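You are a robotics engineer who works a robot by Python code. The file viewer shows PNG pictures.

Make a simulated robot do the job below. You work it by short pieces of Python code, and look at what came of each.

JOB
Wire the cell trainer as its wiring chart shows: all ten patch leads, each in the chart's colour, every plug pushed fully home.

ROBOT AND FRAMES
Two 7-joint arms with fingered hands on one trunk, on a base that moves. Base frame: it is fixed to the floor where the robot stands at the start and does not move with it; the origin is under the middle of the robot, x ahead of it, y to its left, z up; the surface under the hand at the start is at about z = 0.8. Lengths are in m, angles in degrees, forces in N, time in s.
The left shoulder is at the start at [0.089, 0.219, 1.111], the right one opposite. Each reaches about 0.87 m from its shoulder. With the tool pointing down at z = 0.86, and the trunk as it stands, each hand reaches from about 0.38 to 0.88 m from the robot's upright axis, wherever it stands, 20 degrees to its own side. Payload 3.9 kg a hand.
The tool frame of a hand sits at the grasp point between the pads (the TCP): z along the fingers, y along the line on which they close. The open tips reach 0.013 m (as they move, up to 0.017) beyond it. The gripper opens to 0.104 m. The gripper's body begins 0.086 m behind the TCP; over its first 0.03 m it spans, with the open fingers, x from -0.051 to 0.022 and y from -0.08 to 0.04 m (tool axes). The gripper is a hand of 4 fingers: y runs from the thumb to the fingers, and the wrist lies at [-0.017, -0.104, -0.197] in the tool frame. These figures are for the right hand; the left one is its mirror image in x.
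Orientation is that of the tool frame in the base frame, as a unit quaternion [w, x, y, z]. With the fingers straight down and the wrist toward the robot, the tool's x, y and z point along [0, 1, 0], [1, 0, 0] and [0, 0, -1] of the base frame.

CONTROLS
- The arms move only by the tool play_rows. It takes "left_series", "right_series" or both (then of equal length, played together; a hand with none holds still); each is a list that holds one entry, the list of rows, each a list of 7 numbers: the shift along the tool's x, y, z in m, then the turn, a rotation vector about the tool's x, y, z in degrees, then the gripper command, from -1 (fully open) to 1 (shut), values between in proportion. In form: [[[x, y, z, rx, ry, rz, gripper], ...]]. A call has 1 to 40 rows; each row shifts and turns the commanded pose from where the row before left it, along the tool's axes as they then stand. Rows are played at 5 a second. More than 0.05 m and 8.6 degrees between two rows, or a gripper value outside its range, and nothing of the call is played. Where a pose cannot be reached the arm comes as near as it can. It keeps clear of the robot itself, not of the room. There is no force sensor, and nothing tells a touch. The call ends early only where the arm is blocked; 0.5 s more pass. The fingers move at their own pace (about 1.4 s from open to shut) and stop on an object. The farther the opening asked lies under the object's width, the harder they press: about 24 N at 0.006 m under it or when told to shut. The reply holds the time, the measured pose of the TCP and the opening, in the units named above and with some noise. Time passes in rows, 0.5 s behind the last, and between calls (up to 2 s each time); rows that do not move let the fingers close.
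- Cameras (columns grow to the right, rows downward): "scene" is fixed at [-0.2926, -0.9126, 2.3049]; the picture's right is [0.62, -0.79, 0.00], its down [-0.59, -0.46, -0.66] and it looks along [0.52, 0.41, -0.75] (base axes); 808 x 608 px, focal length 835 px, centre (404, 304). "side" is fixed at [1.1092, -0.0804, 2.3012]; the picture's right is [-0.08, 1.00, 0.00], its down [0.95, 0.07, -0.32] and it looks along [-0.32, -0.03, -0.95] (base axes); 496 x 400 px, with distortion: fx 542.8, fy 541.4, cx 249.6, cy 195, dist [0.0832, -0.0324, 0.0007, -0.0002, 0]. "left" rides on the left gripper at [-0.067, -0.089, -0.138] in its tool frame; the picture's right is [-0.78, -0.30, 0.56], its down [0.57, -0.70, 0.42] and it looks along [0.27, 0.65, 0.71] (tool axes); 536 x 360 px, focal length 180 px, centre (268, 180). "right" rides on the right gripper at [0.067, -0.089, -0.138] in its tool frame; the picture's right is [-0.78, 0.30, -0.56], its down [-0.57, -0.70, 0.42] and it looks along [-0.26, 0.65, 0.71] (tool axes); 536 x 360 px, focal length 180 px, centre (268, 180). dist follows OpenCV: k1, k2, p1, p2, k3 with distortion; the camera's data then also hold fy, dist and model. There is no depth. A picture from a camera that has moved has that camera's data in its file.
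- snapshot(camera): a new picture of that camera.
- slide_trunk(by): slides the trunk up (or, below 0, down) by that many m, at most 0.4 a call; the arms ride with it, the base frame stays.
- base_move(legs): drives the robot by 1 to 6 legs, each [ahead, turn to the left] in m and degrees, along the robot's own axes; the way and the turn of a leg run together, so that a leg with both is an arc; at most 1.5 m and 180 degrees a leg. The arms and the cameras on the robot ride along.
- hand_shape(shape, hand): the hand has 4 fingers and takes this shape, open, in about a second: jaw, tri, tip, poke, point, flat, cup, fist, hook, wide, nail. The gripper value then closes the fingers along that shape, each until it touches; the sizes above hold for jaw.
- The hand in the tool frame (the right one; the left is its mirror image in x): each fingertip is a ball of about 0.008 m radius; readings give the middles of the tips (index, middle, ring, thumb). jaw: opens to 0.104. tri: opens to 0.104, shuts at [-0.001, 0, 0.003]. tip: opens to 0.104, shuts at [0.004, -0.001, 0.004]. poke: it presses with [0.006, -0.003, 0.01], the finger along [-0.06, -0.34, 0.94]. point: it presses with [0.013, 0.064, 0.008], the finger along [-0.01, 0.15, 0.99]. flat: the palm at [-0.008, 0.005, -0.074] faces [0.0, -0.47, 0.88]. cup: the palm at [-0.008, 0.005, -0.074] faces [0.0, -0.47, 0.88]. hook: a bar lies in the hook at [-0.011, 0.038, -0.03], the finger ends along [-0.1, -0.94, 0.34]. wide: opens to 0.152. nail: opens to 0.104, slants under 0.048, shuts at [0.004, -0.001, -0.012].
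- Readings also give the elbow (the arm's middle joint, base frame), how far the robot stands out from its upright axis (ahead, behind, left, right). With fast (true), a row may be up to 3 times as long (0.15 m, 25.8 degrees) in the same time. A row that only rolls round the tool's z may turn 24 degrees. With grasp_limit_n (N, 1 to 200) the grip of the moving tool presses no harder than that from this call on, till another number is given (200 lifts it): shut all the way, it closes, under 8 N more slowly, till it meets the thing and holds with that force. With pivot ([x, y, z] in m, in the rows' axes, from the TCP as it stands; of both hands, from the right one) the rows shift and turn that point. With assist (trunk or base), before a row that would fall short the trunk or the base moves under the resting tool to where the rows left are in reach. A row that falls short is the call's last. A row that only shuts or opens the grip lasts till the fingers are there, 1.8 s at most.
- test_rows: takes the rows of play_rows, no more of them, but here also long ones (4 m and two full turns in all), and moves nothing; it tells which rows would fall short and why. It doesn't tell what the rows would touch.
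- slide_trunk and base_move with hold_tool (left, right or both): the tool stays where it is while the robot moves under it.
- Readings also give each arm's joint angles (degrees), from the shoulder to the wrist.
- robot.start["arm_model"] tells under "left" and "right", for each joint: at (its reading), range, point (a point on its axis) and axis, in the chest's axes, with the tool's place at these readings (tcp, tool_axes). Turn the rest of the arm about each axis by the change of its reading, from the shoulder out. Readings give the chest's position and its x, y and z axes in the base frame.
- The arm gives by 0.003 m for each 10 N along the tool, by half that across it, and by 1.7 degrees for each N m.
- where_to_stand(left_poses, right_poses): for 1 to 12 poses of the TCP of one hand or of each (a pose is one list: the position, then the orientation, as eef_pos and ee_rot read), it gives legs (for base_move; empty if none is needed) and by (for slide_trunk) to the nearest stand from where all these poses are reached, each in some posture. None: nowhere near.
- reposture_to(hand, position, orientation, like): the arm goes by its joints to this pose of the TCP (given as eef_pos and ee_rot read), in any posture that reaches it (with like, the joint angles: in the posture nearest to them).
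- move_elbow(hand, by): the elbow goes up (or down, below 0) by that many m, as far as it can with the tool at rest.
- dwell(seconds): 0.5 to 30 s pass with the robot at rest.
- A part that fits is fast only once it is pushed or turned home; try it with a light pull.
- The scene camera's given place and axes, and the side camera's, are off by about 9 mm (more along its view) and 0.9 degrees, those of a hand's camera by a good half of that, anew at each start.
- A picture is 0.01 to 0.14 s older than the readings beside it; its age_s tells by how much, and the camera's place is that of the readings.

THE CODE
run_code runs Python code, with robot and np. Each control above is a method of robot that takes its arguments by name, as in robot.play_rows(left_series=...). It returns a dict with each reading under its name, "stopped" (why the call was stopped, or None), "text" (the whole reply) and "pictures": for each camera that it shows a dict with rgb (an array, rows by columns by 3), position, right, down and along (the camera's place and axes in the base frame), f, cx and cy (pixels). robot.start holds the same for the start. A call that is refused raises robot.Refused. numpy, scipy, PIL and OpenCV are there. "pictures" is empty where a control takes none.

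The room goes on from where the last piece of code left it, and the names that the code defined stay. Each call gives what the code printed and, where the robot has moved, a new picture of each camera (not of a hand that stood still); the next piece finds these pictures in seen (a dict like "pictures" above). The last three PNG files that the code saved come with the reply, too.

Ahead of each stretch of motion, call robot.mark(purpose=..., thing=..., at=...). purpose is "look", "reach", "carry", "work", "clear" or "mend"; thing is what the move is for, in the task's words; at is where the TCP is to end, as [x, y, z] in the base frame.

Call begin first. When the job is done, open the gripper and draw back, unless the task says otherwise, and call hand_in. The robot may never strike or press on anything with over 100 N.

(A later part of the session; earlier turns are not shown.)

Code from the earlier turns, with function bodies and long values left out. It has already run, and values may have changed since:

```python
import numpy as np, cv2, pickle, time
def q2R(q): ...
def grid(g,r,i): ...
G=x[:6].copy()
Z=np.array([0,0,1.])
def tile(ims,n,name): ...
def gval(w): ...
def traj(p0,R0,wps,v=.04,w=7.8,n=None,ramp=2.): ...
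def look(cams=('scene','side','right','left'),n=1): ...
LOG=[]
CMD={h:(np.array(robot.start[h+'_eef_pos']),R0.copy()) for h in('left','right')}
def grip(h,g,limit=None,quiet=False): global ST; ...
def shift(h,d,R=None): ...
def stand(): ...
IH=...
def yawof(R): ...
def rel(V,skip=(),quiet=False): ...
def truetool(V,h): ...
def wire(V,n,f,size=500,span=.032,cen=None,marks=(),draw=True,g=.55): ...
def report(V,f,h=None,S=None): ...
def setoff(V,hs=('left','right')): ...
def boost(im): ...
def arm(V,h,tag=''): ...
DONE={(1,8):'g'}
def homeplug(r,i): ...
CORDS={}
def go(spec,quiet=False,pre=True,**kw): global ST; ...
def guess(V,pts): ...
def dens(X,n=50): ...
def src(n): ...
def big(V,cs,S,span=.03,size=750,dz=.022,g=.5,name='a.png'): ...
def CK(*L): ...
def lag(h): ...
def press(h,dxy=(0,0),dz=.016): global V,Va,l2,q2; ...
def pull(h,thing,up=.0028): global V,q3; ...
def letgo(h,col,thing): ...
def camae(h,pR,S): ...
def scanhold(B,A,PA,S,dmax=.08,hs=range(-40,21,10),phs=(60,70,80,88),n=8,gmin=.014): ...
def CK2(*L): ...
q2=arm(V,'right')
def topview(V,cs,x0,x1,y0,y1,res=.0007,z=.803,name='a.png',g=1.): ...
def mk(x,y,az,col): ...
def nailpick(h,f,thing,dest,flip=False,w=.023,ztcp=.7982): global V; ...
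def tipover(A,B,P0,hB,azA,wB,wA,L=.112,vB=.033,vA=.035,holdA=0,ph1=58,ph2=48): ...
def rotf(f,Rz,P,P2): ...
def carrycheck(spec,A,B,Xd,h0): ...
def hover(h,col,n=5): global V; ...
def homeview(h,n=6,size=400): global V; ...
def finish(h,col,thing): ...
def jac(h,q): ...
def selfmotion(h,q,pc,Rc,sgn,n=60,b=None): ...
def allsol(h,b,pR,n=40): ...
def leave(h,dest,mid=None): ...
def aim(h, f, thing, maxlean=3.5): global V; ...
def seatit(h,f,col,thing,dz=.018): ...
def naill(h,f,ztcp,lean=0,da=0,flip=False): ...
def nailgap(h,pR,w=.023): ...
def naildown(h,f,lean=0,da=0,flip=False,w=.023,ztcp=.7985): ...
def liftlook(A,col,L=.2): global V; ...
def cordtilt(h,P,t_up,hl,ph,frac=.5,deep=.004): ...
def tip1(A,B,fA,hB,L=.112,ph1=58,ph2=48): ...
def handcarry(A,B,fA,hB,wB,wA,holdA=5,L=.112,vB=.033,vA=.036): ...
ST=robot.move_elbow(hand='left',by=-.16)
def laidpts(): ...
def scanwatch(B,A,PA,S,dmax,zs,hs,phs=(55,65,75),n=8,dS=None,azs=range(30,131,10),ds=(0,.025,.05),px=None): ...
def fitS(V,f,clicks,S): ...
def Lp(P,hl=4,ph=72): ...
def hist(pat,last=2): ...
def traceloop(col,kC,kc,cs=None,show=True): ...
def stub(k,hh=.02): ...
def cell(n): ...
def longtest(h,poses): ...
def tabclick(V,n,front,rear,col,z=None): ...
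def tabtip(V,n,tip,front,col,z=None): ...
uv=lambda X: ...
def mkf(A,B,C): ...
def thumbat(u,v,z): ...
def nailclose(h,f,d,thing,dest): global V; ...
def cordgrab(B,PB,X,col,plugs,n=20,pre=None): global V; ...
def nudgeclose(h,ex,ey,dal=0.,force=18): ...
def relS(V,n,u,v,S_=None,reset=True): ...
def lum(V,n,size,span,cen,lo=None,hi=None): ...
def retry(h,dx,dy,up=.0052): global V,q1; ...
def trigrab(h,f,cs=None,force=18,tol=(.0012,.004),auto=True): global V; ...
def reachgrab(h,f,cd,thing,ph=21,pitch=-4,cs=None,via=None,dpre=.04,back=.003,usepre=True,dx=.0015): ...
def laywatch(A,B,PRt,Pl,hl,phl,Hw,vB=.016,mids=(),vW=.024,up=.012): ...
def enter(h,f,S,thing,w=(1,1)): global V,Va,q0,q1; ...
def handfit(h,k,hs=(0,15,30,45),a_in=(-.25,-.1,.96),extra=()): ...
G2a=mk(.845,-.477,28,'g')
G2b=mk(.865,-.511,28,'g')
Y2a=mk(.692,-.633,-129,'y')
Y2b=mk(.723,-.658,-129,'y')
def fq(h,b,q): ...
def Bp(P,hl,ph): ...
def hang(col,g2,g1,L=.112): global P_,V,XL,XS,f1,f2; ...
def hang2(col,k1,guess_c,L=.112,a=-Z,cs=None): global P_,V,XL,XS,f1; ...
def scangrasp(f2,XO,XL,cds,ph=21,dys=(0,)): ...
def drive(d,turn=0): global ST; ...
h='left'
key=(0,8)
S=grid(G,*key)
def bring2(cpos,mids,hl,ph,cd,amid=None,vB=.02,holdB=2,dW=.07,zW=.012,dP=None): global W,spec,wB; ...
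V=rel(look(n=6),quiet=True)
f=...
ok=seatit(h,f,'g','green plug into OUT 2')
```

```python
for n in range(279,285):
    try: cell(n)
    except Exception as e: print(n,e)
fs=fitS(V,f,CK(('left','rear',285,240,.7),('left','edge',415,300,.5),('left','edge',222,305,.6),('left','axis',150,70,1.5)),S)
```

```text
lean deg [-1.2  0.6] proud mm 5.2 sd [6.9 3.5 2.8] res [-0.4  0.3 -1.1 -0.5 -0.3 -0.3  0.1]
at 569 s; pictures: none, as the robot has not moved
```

```python
robot.mark(purpose='mend',thing='green plug in OUT 2',at=[.611,-.172,.880])
p,R=CMD[h]; T=traj(p,R,[(p+[0,0,.0115],R)],.005,ramp=1); n=len(T); T+=[T[-1]]*3+traj(*T[-1],[(p+[0,0,.015],R)],.004,ramp=1)
go({h:dict(T=T,gs=[1.]*n+[gval(.026)])},quiet=True)
V=rel(look(n=1),skip=[key],quiet=True);V=rel(look(n=8),skip=[key],quiet=True); arm(V,h); setoff(V)
big(V,['left','right'],S,span=.027,dz=.02,name='b.png')
tile([boost(wire(V,n_,homeplug(*key),500,.027,cen=S+[0,0,.02],g=.5,marks=[S])) for n_ in('left','right')],2,'a.png')
```

```text
right no sockets
right no sockets
 left true [ 0.6122 -0.172   0.879 ] minus cmd mm [ 2.99  0.57 -1.  ] deg [ 0.27 -0.01 -0.03] tips [[-8.7, 20.4, 3.8], [11.3, 20.7, 4.5], [-0.5, -22.0, 2.8]]
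at 571 s; pictures: scene, left, side, b.png, a.png
```

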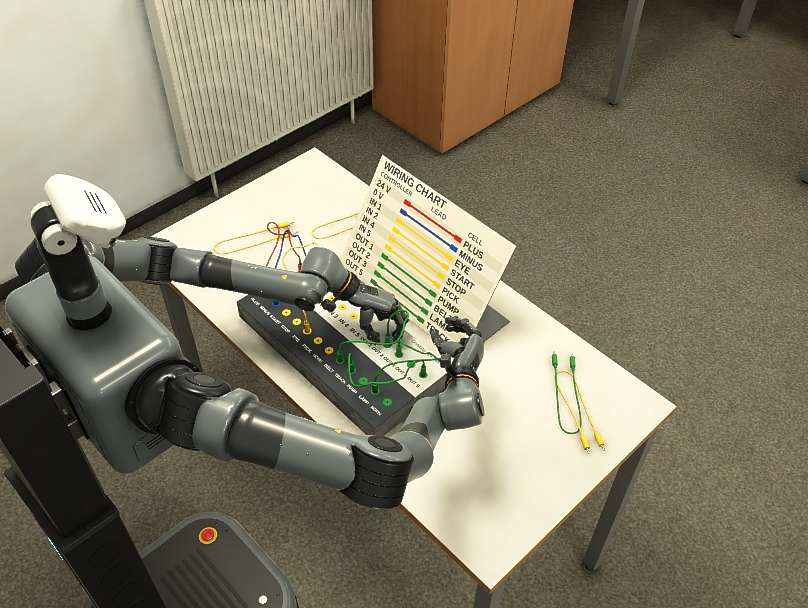

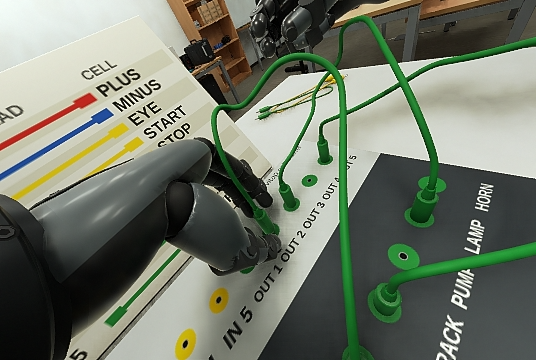

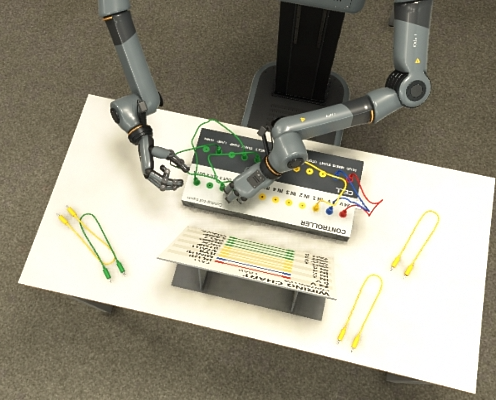

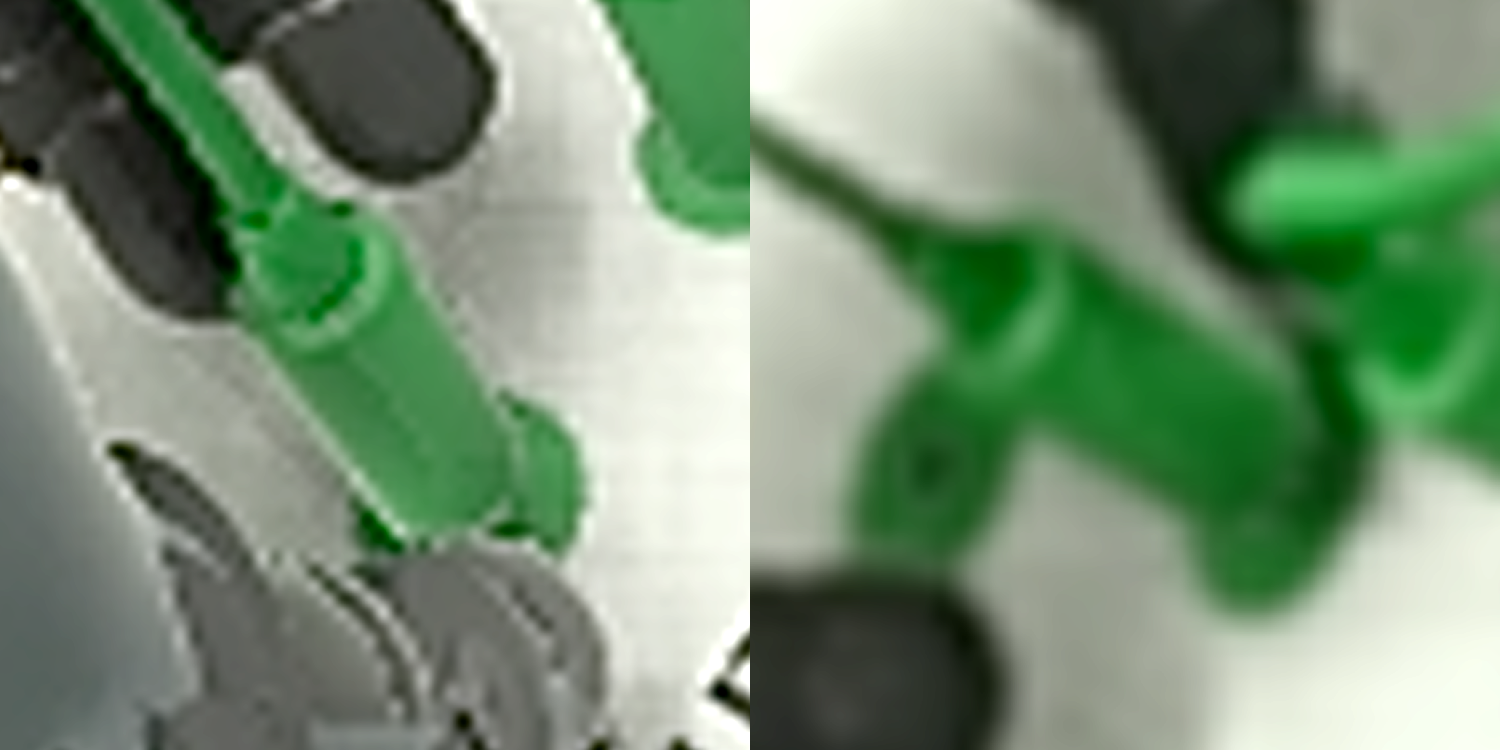

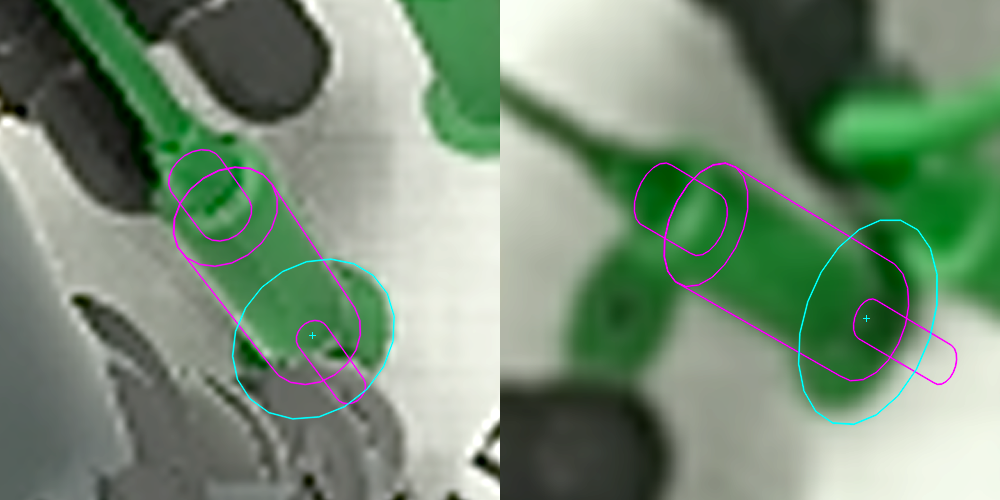

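```python
fs=fitS(V,f,CK(('left','rear',315,275,.5),('left','edge',450,335,.5),('left','edge',320,440,.5),('left','fring',500,490,.7),('left','axis',170,80,1.5)),S); IH0=IH[h]; report(V,fs,h,S)
p,R=truetool(V,h); print('ring tip',p+R@np.array(ST[h+'_fingertips'][2]))
for i,L in enumerate(LOG):
    p=np.array(L.get('left_eef_pos',[0,0,9]))
    if p[2]<.886 and p[2]>.86:
        R=q2R(L['left_ee_rot']); ds=[(np.linalg.norm((p-grid(G,r,j))[:2]),r,j) for r in(0,1) for j in range(12)]; d,r,j=min(ds)
        if d<.012: print(i,L['clock'],(r,j),((p-grid(G,r,j))*1e3).round(1),'hd',round(yawof(R)),'down in tool',(R.T@-Z).round(2),np.round(np.array(L['left_fingertips'])[[0,1,3]]*1e3,1).tolist())
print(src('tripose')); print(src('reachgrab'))
```

```text
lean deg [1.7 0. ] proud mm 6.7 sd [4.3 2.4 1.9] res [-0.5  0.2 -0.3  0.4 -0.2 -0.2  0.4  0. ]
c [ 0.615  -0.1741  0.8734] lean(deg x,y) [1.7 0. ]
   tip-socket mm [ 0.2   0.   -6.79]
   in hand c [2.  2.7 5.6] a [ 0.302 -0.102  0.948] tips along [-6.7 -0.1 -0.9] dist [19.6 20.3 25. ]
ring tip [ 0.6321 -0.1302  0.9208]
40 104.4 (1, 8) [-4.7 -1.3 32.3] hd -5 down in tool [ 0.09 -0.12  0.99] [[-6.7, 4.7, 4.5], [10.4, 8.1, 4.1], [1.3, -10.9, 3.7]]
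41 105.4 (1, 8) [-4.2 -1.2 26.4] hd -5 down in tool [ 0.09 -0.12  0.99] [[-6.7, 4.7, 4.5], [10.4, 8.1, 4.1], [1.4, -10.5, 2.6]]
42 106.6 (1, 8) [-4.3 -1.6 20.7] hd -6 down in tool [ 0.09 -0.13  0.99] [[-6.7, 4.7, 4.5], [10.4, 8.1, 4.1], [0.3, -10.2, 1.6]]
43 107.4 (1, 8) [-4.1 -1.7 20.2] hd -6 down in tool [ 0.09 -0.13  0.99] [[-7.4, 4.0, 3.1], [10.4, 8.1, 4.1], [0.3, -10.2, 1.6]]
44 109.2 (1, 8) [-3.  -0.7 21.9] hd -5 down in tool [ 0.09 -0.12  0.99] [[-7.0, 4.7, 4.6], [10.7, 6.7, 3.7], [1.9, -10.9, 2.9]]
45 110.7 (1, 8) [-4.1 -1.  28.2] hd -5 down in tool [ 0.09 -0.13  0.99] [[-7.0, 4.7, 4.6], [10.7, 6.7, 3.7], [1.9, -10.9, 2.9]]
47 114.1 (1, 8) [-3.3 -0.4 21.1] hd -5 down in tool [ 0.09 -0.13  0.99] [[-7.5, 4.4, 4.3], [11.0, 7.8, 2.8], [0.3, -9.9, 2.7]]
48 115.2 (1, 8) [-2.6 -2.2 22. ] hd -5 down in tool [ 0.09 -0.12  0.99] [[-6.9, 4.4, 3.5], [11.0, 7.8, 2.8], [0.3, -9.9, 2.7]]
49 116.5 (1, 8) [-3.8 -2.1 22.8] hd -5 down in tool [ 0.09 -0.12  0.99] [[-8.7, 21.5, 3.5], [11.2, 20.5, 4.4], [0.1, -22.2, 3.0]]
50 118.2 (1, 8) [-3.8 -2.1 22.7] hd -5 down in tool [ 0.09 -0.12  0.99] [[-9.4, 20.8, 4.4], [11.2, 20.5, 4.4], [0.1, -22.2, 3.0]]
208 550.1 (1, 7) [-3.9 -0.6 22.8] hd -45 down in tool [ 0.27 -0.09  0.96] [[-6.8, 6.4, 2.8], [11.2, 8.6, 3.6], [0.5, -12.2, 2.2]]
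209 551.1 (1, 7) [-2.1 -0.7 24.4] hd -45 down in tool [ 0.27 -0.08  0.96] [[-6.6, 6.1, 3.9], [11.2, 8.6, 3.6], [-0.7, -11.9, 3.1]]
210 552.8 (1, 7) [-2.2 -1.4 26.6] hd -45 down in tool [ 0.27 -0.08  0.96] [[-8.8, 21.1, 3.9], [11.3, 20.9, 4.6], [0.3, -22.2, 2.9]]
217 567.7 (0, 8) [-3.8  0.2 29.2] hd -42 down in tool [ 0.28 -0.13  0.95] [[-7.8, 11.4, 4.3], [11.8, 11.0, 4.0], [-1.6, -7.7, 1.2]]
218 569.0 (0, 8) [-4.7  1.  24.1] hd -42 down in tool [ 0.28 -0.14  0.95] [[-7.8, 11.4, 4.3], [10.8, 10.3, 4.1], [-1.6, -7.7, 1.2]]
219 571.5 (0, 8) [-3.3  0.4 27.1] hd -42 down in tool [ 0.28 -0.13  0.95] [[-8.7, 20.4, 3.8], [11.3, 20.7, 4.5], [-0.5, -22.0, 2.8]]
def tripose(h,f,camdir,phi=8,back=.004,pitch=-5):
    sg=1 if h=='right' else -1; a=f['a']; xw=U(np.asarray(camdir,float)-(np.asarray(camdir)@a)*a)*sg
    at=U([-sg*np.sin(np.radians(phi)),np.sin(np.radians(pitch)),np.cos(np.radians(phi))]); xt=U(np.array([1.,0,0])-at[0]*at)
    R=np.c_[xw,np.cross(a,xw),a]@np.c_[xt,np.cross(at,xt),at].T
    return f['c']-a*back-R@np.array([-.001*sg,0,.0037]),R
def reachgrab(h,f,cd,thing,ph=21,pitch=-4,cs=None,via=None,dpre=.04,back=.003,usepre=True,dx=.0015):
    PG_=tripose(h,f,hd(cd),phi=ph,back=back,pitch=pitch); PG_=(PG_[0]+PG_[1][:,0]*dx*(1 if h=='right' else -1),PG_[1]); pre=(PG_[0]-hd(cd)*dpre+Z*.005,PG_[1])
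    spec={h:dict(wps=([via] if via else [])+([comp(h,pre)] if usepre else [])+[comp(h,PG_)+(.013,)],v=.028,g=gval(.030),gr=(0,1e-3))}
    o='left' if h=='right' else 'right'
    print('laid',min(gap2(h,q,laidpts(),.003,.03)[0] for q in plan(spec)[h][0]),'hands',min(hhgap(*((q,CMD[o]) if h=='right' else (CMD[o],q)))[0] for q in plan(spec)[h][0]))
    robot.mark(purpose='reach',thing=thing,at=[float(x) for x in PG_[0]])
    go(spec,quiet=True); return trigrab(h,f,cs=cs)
at 571 s; pictures: none, as the robot has not moved
```

```python
go({h:dict(wps=[shift(h,[.0008,-.001,0.0005])],n=2)},quiet=True)
grip(h,1,18,quiet=True); tp=np.array(ST[h+'_fingertips'])[[0,1,3]]*1e3; print('closed',tp.round(1).tolist())
V=rel(look(n=3),skip=[key],quiet=True); arm(V,h); q0=q1=truetool(V,h)[0]
if tp[0,1]>5.5:
    robot.mark(purpose='work',thing='green plug into OUT 2',at=[float(x) for x in q1-[0,0,.005]])
    press(h,(0,0),.0135); ex=q1[2]-.005; print('stop - expected',(q2[2]-ex)*1e3)
    if -.004<q2[2]-ex<.0016: finish(h,'g','green plug in OUT 2')
    else: homeview(h)
```

```text
closed [[-7.6, 9.2, 3.8], [10.8, 7.9, 3.7], [-0.3, -10.9, 2.2]]
right no sockets
 left true [ 0.6126 -0.1727  0.8774] minus cmd mm [ 2.54  0.89 -3.09] deg [ 0.26 -0.12 -0.04] tips [[-7.6, 9.2, 3.8], [10.8, 7.9, 3.7], [-0.3, -10.9, 2.2]]
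right no sockets
pressed: moved [ 0.4 -0.5 -5.9] tcp z 0.8715 true-cmd [2.9 0.3 4.5] tips [[-7.6, 9.2, 3.8], [10.8, 7.9, 3.7], [0.4, -9.8, 2.3]]
stop - expected -0.8698566625789939
right no sockets
pull: rose [ 0.2 -0.3  0.6] true-cmd-off [ 0.1 -0.5 -2.2]
at 578 s; pictures: scene, left, side, a.png
```

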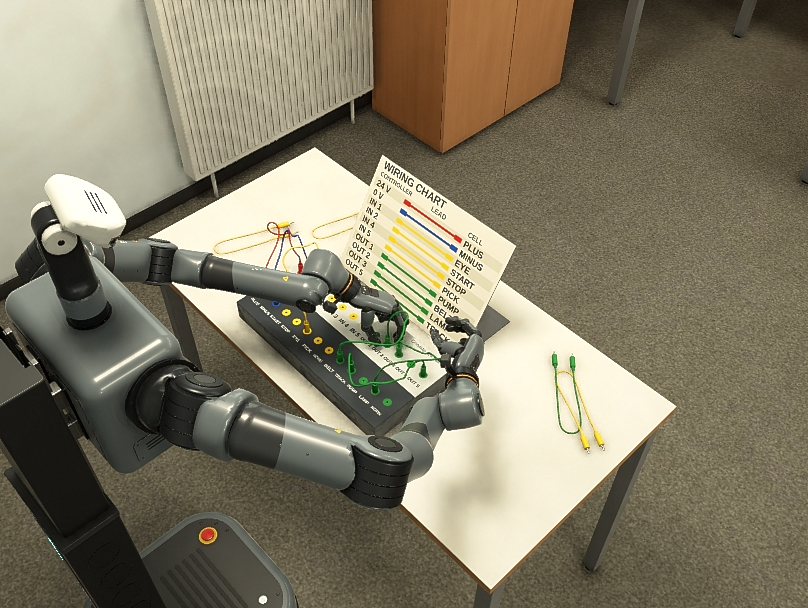

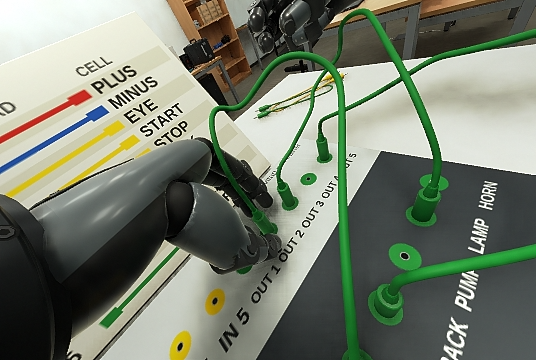

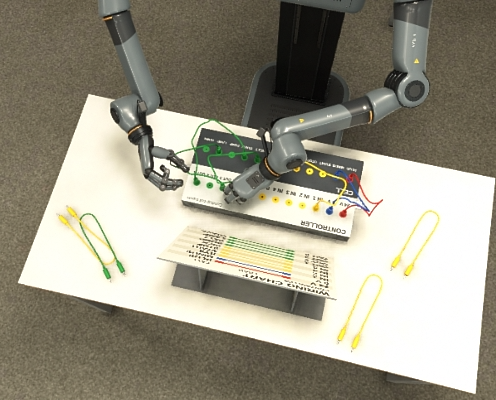

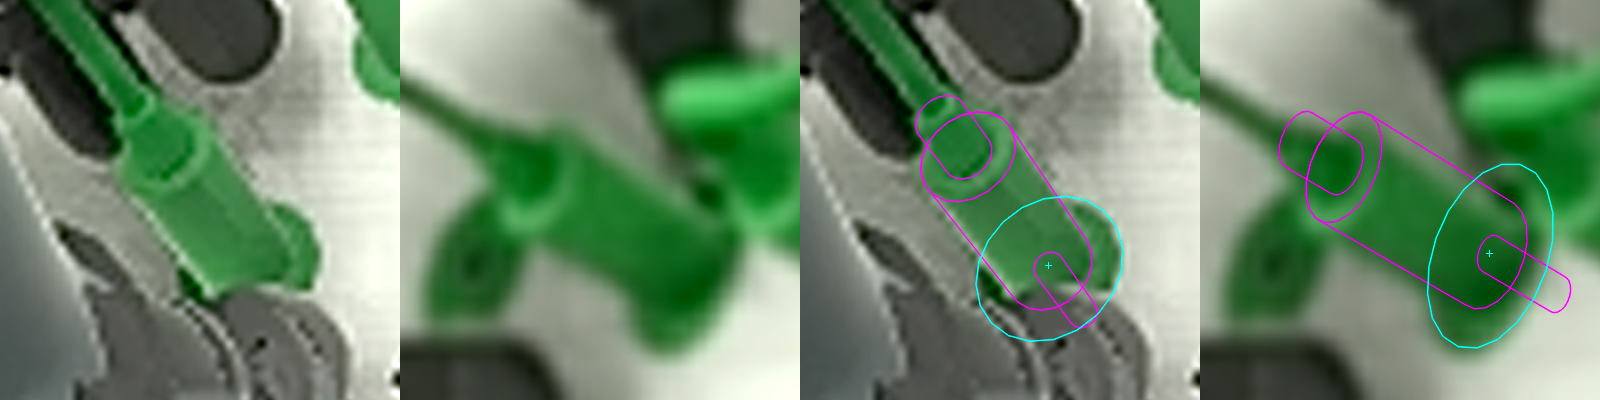

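```python
import linecache
print(DONE)
def cells(pat):
    o=[]
    for k in list(linecache.cache):
        s=k.strip('<>')
        if s.startswith('code'):
            t=''.join(linecache.cache[k][2])
            if pat in t: o.append(int(s[4:]))
    return sorted(o)
for p in ['naildown(','liftlook(','cordgrab(','handcarry(','reachgrab(','bring2(','laywatch(']: print(p,cells(p)[-12:])
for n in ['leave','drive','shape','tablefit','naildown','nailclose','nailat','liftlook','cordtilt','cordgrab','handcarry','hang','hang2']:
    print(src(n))
```

```text
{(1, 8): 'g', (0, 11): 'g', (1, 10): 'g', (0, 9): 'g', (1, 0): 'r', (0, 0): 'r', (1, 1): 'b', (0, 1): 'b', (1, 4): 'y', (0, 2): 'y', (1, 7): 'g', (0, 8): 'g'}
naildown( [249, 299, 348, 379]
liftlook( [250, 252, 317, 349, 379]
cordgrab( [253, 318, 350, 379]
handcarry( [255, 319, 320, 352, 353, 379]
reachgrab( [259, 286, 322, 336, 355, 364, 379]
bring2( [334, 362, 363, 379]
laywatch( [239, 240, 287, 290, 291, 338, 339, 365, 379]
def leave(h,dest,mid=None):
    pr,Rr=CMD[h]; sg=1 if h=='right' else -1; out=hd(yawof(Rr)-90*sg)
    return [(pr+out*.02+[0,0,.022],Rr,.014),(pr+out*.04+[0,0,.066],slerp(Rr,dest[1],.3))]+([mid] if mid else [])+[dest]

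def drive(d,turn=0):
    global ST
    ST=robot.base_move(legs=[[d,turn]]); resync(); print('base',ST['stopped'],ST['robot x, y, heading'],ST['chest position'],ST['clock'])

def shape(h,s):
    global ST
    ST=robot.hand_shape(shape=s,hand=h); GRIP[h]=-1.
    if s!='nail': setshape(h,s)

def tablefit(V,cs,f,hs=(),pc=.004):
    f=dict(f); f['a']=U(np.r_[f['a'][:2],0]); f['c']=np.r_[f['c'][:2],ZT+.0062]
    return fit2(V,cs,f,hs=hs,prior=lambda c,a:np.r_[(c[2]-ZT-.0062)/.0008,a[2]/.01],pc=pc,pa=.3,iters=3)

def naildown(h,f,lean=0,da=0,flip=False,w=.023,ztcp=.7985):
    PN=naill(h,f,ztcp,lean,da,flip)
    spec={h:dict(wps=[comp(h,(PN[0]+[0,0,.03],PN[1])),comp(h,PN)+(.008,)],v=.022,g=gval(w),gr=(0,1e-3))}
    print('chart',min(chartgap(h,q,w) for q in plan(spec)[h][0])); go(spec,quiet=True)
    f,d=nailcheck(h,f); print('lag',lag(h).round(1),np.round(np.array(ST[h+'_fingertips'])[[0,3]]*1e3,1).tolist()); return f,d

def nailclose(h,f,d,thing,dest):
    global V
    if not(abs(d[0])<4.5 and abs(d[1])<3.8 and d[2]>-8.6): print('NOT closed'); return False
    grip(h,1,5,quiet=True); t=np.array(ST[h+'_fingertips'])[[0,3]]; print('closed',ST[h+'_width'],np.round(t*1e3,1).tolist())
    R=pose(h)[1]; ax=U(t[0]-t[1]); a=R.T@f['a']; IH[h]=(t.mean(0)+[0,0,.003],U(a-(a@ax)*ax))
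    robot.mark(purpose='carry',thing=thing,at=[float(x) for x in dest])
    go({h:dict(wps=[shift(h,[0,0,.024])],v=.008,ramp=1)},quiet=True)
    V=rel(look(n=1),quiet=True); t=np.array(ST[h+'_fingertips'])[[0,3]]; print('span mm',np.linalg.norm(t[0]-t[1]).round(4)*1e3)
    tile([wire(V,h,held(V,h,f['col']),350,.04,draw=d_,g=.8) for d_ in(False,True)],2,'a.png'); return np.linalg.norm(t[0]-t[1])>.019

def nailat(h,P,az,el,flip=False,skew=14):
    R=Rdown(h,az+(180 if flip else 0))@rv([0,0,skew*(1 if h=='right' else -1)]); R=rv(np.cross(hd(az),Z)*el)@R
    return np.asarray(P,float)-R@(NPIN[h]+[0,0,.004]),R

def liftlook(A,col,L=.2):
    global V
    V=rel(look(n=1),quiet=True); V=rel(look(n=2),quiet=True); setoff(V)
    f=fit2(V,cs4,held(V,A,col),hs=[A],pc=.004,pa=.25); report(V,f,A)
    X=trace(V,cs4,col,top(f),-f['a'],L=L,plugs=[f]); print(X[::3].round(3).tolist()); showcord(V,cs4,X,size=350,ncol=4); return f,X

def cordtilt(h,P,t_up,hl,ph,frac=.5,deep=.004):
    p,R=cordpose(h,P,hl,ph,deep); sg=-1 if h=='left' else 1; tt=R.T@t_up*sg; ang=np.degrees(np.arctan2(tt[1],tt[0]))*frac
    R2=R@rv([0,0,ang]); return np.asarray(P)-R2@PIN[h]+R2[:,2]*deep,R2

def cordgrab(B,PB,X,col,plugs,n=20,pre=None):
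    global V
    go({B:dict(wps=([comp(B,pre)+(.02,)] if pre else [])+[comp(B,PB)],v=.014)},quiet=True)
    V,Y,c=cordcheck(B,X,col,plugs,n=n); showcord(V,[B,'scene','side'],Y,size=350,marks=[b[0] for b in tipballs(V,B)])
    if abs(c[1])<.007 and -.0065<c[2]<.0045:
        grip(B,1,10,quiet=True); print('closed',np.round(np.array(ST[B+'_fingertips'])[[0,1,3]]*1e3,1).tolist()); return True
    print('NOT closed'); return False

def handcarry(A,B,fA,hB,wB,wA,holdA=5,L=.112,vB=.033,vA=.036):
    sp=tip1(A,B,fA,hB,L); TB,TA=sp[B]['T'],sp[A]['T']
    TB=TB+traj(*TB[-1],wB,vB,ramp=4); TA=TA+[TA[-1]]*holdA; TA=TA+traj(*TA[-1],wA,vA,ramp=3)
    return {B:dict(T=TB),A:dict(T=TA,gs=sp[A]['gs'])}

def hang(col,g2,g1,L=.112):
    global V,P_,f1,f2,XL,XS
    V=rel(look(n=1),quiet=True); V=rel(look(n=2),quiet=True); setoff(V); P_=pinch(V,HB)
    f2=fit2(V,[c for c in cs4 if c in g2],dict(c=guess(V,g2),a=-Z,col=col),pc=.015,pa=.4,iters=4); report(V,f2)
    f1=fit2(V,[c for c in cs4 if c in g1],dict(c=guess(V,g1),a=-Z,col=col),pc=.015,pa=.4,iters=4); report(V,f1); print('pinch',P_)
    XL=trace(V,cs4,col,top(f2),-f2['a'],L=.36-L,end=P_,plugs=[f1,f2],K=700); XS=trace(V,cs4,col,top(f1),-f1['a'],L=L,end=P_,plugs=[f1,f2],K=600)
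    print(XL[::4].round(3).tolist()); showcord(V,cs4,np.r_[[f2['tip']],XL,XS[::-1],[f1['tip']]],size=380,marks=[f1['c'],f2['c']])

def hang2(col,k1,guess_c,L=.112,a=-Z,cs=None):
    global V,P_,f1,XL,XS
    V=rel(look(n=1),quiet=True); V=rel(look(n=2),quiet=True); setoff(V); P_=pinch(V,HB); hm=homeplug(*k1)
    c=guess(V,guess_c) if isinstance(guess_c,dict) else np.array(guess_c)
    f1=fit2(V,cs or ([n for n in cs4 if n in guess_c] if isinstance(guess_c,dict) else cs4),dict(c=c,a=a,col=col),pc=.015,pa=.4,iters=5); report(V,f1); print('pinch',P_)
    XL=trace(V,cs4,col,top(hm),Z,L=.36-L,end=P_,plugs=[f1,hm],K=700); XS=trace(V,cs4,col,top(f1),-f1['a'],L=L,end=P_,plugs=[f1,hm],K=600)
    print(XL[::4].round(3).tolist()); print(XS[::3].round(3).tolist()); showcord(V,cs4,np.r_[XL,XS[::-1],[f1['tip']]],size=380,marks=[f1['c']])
at 578 s; pictures: none, as the robot has not moved
```

```python
V=rel(look(n=8),quiet=True)
from PIL import Image
def cropim(n,x0,y0,x1,y1,s):
    im=np.asarray(V[n]['rgb']).astype(np.uint8)[y0:y1,x0:x1]; return cv2.resize(im,None,fx=s,fy=s,interpolation=cv2.INTER_CUBIC)
Image.fromarray(np.hstack([cropim('scene',520,335,640,465,6),cropim('side',35,185,155,315,6)])).save('a.png')
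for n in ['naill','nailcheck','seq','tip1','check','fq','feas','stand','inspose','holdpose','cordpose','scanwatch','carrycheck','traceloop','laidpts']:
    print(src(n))
print(G2a,G2b,Y2a,Y2b)
```

```text
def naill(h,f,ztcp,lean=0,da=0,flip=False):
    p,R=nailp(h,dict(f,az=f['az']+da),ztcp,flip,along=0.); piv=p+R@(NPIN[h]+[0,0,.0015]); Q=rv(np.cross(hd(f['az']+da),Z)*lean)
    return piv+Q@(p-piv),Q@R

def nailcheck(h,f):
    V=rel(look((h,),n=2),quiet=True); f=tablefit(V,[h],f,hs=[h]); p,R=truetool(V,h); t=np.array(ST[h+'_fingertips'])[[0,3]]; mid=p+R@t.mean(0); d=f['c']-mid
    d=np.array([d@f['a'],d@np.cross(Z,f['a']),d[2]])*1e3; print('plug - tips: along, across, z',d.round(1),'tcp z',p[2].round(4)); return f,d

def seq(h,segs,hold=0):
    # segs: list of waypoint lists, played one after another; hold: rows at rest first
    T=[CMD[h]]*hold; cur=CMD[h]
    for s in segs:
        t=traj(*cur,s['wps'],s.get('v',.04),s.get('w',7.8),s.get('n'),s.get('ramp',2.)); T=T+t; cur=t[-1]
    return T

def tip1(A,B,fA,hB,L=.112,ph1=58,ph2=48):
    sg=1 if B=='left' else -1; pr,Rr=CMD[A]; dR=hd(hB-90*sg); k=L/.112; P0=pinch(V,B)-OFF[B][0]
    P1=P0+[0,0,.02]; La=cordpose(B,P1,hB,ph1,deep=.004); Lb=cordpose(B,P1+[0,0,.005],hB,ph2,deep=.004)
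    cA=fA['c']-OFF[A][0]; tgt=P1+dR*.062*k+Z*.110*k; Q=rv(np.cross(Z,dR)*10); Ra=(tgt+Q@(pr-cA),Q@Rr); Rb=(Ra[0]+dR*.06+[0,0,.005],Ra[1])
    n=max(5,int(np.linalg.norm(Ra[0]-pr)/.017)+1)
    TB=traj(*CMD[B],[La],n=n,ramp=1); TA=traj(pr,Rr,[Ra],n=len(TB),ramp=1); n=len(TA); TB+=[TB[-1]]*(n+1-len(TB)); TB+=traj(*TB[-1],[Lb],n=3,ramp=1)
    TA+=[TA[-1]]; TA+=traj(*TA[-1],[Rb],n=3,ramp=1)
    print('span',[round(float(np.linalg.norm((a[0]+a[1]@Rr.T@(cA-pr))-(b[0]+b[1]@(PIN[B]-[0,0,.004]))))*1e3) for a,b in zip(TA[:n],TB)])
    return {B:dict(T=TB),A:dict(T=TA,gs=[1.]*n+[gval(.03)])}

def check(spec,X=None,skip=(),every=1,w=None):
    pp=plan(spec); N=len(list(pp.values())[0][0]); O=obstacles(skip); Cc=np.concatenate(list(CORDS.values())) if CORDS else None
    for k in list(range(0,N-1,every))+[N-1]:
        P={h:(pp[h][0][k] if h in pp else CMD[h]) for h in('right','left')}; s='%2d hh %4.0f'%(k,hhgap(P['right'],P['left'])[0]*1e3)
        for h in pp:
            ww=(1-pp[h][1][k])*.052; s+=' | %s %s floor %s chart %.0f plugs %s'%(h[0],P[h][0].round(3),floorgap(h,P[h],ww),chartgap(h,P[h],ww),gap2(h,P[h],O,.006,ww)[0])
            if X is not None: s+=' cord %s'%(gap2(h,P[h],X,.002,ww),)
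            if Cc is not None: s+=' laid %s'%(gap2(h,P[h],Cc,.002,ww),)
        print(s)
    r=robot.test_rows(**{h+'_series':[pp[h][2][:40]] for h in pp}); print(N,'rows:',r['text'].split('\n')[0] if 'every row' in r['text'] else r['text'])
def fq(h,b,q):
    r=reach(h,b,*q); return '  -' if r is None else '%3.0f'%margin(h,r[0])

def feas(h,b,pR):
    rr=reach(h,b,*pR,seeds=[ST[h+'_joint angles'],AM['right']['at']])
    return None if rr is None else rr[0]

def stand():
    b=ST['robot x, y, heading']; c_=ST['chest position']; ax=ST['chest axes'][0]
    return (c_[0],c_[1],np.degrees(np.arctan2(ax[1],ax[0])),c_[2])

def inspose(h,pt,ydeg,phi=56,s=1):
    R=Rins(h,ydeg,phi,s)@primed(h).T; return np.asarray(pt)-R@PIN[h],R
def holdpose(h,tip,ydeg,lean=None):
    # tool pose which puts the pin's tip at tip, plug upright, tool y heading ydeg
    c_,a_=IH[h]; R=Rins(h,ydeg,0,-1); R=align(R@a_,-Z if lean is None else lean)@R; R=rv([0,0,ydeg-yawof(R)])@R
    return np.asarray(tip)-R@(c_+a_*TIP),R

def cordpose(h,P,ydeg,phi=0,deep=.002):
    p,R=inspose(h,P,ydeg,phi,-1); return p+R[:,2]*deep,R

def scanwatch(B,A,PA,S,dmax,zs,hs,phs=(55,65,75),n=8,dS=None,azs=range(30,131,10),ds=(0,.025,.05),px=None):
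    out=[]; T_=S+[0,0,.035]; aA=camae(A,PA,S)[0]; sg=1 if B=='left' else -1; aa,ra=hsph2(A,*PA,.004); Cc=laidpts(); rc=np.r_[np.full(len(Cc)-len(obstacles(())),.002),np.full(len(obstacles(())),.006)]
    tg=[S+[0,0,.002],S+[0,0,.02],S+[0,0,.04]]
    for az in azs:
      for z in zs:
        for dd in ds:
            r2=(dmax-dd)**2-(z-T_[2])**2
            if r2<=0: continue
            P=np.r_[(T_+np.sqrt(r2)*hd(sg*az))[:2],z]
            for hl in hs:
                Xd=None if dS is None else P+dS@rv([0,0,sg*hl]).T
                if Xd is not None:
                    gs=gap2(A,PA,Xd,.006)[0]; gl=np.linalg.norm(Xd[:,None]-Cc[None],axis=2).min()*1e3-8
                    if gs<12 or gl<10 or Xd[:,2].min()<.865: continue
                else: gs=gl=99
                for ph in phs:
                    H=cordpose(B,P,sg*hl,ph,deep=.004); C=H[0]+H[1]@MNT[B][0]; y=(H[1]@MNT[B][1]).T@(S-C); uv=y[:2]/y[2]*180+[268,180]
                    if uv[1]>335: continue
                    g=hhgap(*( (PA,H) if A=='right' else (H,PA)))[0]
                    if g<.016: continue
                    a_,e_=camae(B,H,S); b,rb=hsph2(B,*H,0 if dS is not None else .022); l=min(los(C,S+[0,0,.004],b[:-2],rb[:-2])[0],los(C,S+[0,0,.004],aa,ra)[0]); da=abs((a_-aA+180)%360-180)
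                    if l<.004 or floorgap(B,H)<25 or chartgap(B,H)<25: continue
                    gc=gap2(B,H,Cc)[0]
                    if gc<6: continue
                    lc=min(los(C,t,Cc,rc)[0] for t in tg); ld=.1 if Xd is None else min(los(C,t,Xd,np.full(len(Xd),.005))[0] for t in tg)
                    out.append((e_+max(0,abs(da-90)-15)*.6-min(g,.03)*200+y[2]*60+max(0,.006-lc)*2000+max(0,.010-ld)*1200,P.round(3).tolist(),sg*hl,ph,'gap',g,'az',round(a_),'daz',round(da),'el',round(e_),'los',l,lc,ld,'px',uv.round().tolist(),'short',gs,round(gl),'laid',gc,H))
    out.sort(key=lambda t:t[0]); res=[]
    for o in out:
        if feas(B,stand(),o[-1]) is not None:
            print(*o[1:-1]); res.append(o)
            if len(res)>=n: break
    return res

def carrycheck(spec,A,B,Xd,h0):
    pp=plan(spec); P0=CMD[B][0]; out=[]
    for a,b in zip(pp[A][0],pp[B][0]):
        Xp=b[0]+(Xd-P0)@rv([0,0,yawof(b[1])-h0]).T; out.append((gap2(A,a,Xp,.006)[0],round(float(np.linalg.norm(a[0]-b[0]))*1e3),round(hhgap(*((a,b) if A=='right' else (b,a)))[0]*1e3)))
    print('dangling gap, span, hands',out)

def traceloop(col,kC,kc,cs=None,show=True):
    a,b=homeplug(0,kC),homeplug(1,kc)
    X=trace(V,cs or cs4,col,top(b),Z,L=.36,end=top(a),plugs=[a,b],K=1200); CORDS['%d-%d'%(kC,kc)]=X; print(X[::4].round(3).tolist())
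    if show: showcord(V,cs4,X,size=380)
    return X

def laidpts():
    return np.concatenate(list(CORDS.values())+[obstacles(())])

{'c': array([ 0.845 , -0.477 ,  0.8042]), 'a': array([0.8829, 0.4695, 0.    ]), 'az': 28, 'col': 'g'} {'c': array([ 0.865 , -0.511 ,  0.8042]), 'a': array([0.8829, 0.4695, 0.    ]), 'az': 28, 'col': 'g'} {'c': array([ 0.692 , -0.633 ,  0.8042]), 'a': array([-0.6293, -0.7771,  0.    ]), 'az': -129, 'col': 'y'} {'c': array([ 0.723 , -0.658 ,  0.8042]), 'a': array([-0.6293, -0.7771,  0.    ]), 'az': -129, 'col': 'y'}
at 578 s; pictures: a.png
```

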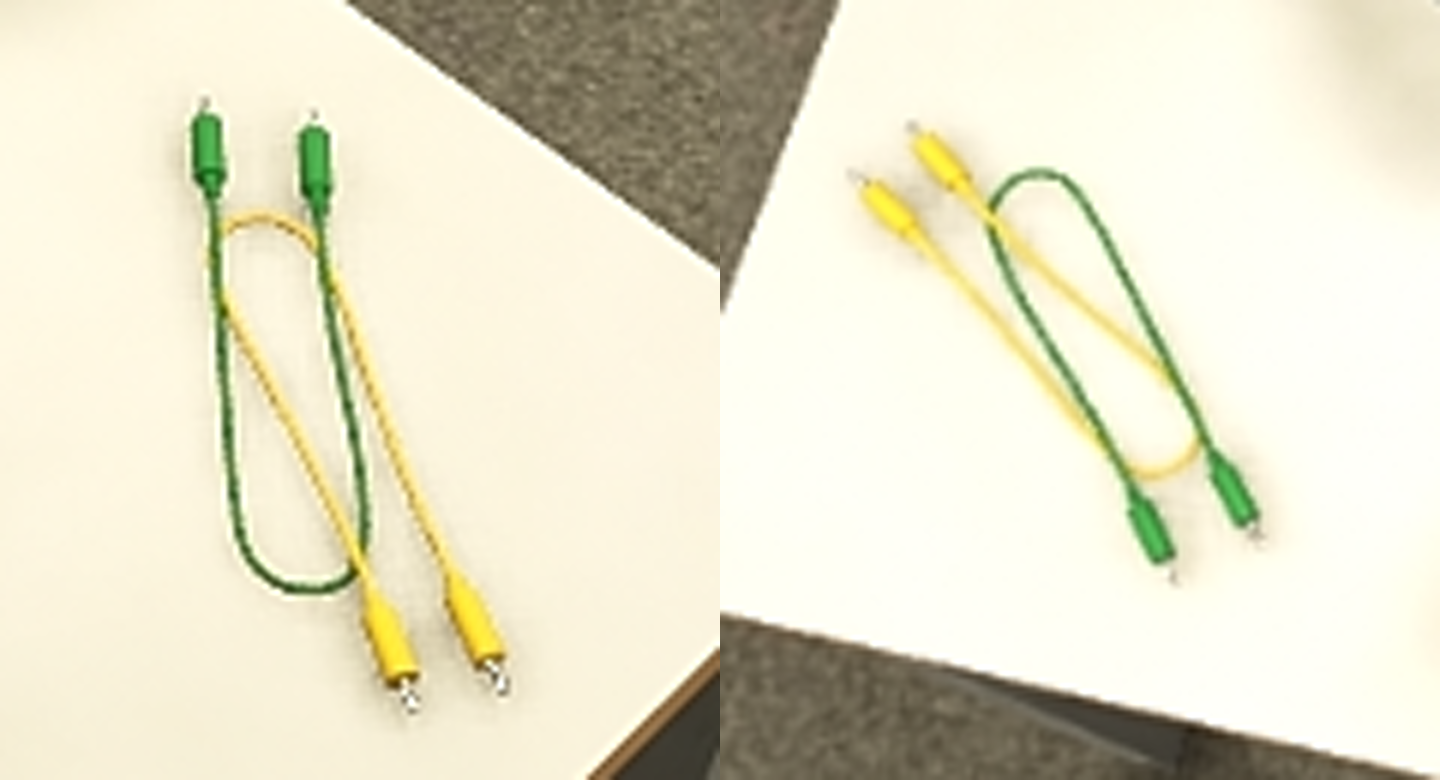

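```python
V=rel(look(n=4),quiet=True); setoff(V)
X87=traceloop('g',8,7)
for k in CORDS: print(k,CORDS[k][::5].round(3).tolist())
print(stand(),ST['robot x, y, heading'])
```

```text
[[0.517, -0.121, 0.888], [0.524, -0.135, 0.916], [0.534, -0.16, 0.932], [0.542, -0.19, 0.939], [0.552, -0.219, 0.949], [0.56, -0.243, 0.966], [0.585, -0.242, 0.983], [0.611, -0.227, 0.971], [0.635, -0.213, 0.966], [0.628, -0.187, 0.956], [0.617, -0.175, 0.929], [0.615, -0.175, 0.897]]
11-8 [[0.598, -0.287, 0.89], [0.576, -0.287, 0.916], [0.539, -0.292, 0.914], [0.504, -0.302, 0.906], [0.471, -0.289, 0.899], [0.443, -0.266, 0.894], [0.425, -0.235, 0.893], [0.441, -0.203, 0.901], [0.466, -0.18, 0.915], [0.498, -0.162, 0.918]]
9-10 [[0.5, -0.233, 0.888], [0.508, -0.244, 0.925], [0.526, -0.266, 0.952], [0.546, -0.298, 0.967], [0.565, -0.331, 0.977], [0.591, -0.345, 0.961], [0.596, -0.315, 0.942], [0.6, -0.28, 0.925], [0.601, -0.241, 0.916], [0.61, -0.211, 0.894]]
0-0 [[0.558, 0.142, 0.888], [0.574, 0.149, 0.923], [0.609, 0.16, 0.938], [0.644, 0.176, 0.947], [0.661, 0.202, 0.966], [0.648, 0.211, 0.943], [0.675, 0.19, 0.925], [0.673, 0.17, 0.947], [0.657, 0.142, 0.925], [0.663, 0.125, 0.89]]
1-1 [[0.552, 0.105, 0.888], [0.566, 0.115, 0.922], [0.597, 0.134, 0.935], [0.63, 0.154, 0.934], [0.663, 0.174, 0.94], [0.676, 0.158, 0.968], [0.661, 0.121, 0.978], [0.651, 0.094, 0.968], [0.652, 0.089, 0.929], [0.656, 0.089, 0.89]]
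2-4 [[0.535, -0.008, 0.888], [0.538, 0.004, 0.921], [0.557, 0.029, 0.939], [0.578, 0.057, 0.947], [0.596, 0.088, 0.954], [0.623, 0.102, 0.971], [0.648, 0.08, 0.985], [0.652, 0.056, 0.962], [0.647, 0.047, 0.916], [0.65, 0.051, 0.89]]
8-7 [[0.517, -0.121, 0.888], [0.526, -0.141, 0.92], [0.538, -0.175, 0.936], [0.549, -0.212, 0.946], [0.56, -0.243, 0.966], [0.592, -0.238, 0.982], [0.624, -0.223, 0.964], [0.63, -0.192, 0.962], [0.617, -0.175, 0.929], [0.616, -0.174, 0.889]]
(0.0364, 0.0034, np.float64(-8.331872901955965), 1.2345) [0.0317, 0.006, -8.2]
at 578 s; pictures: a.png
```

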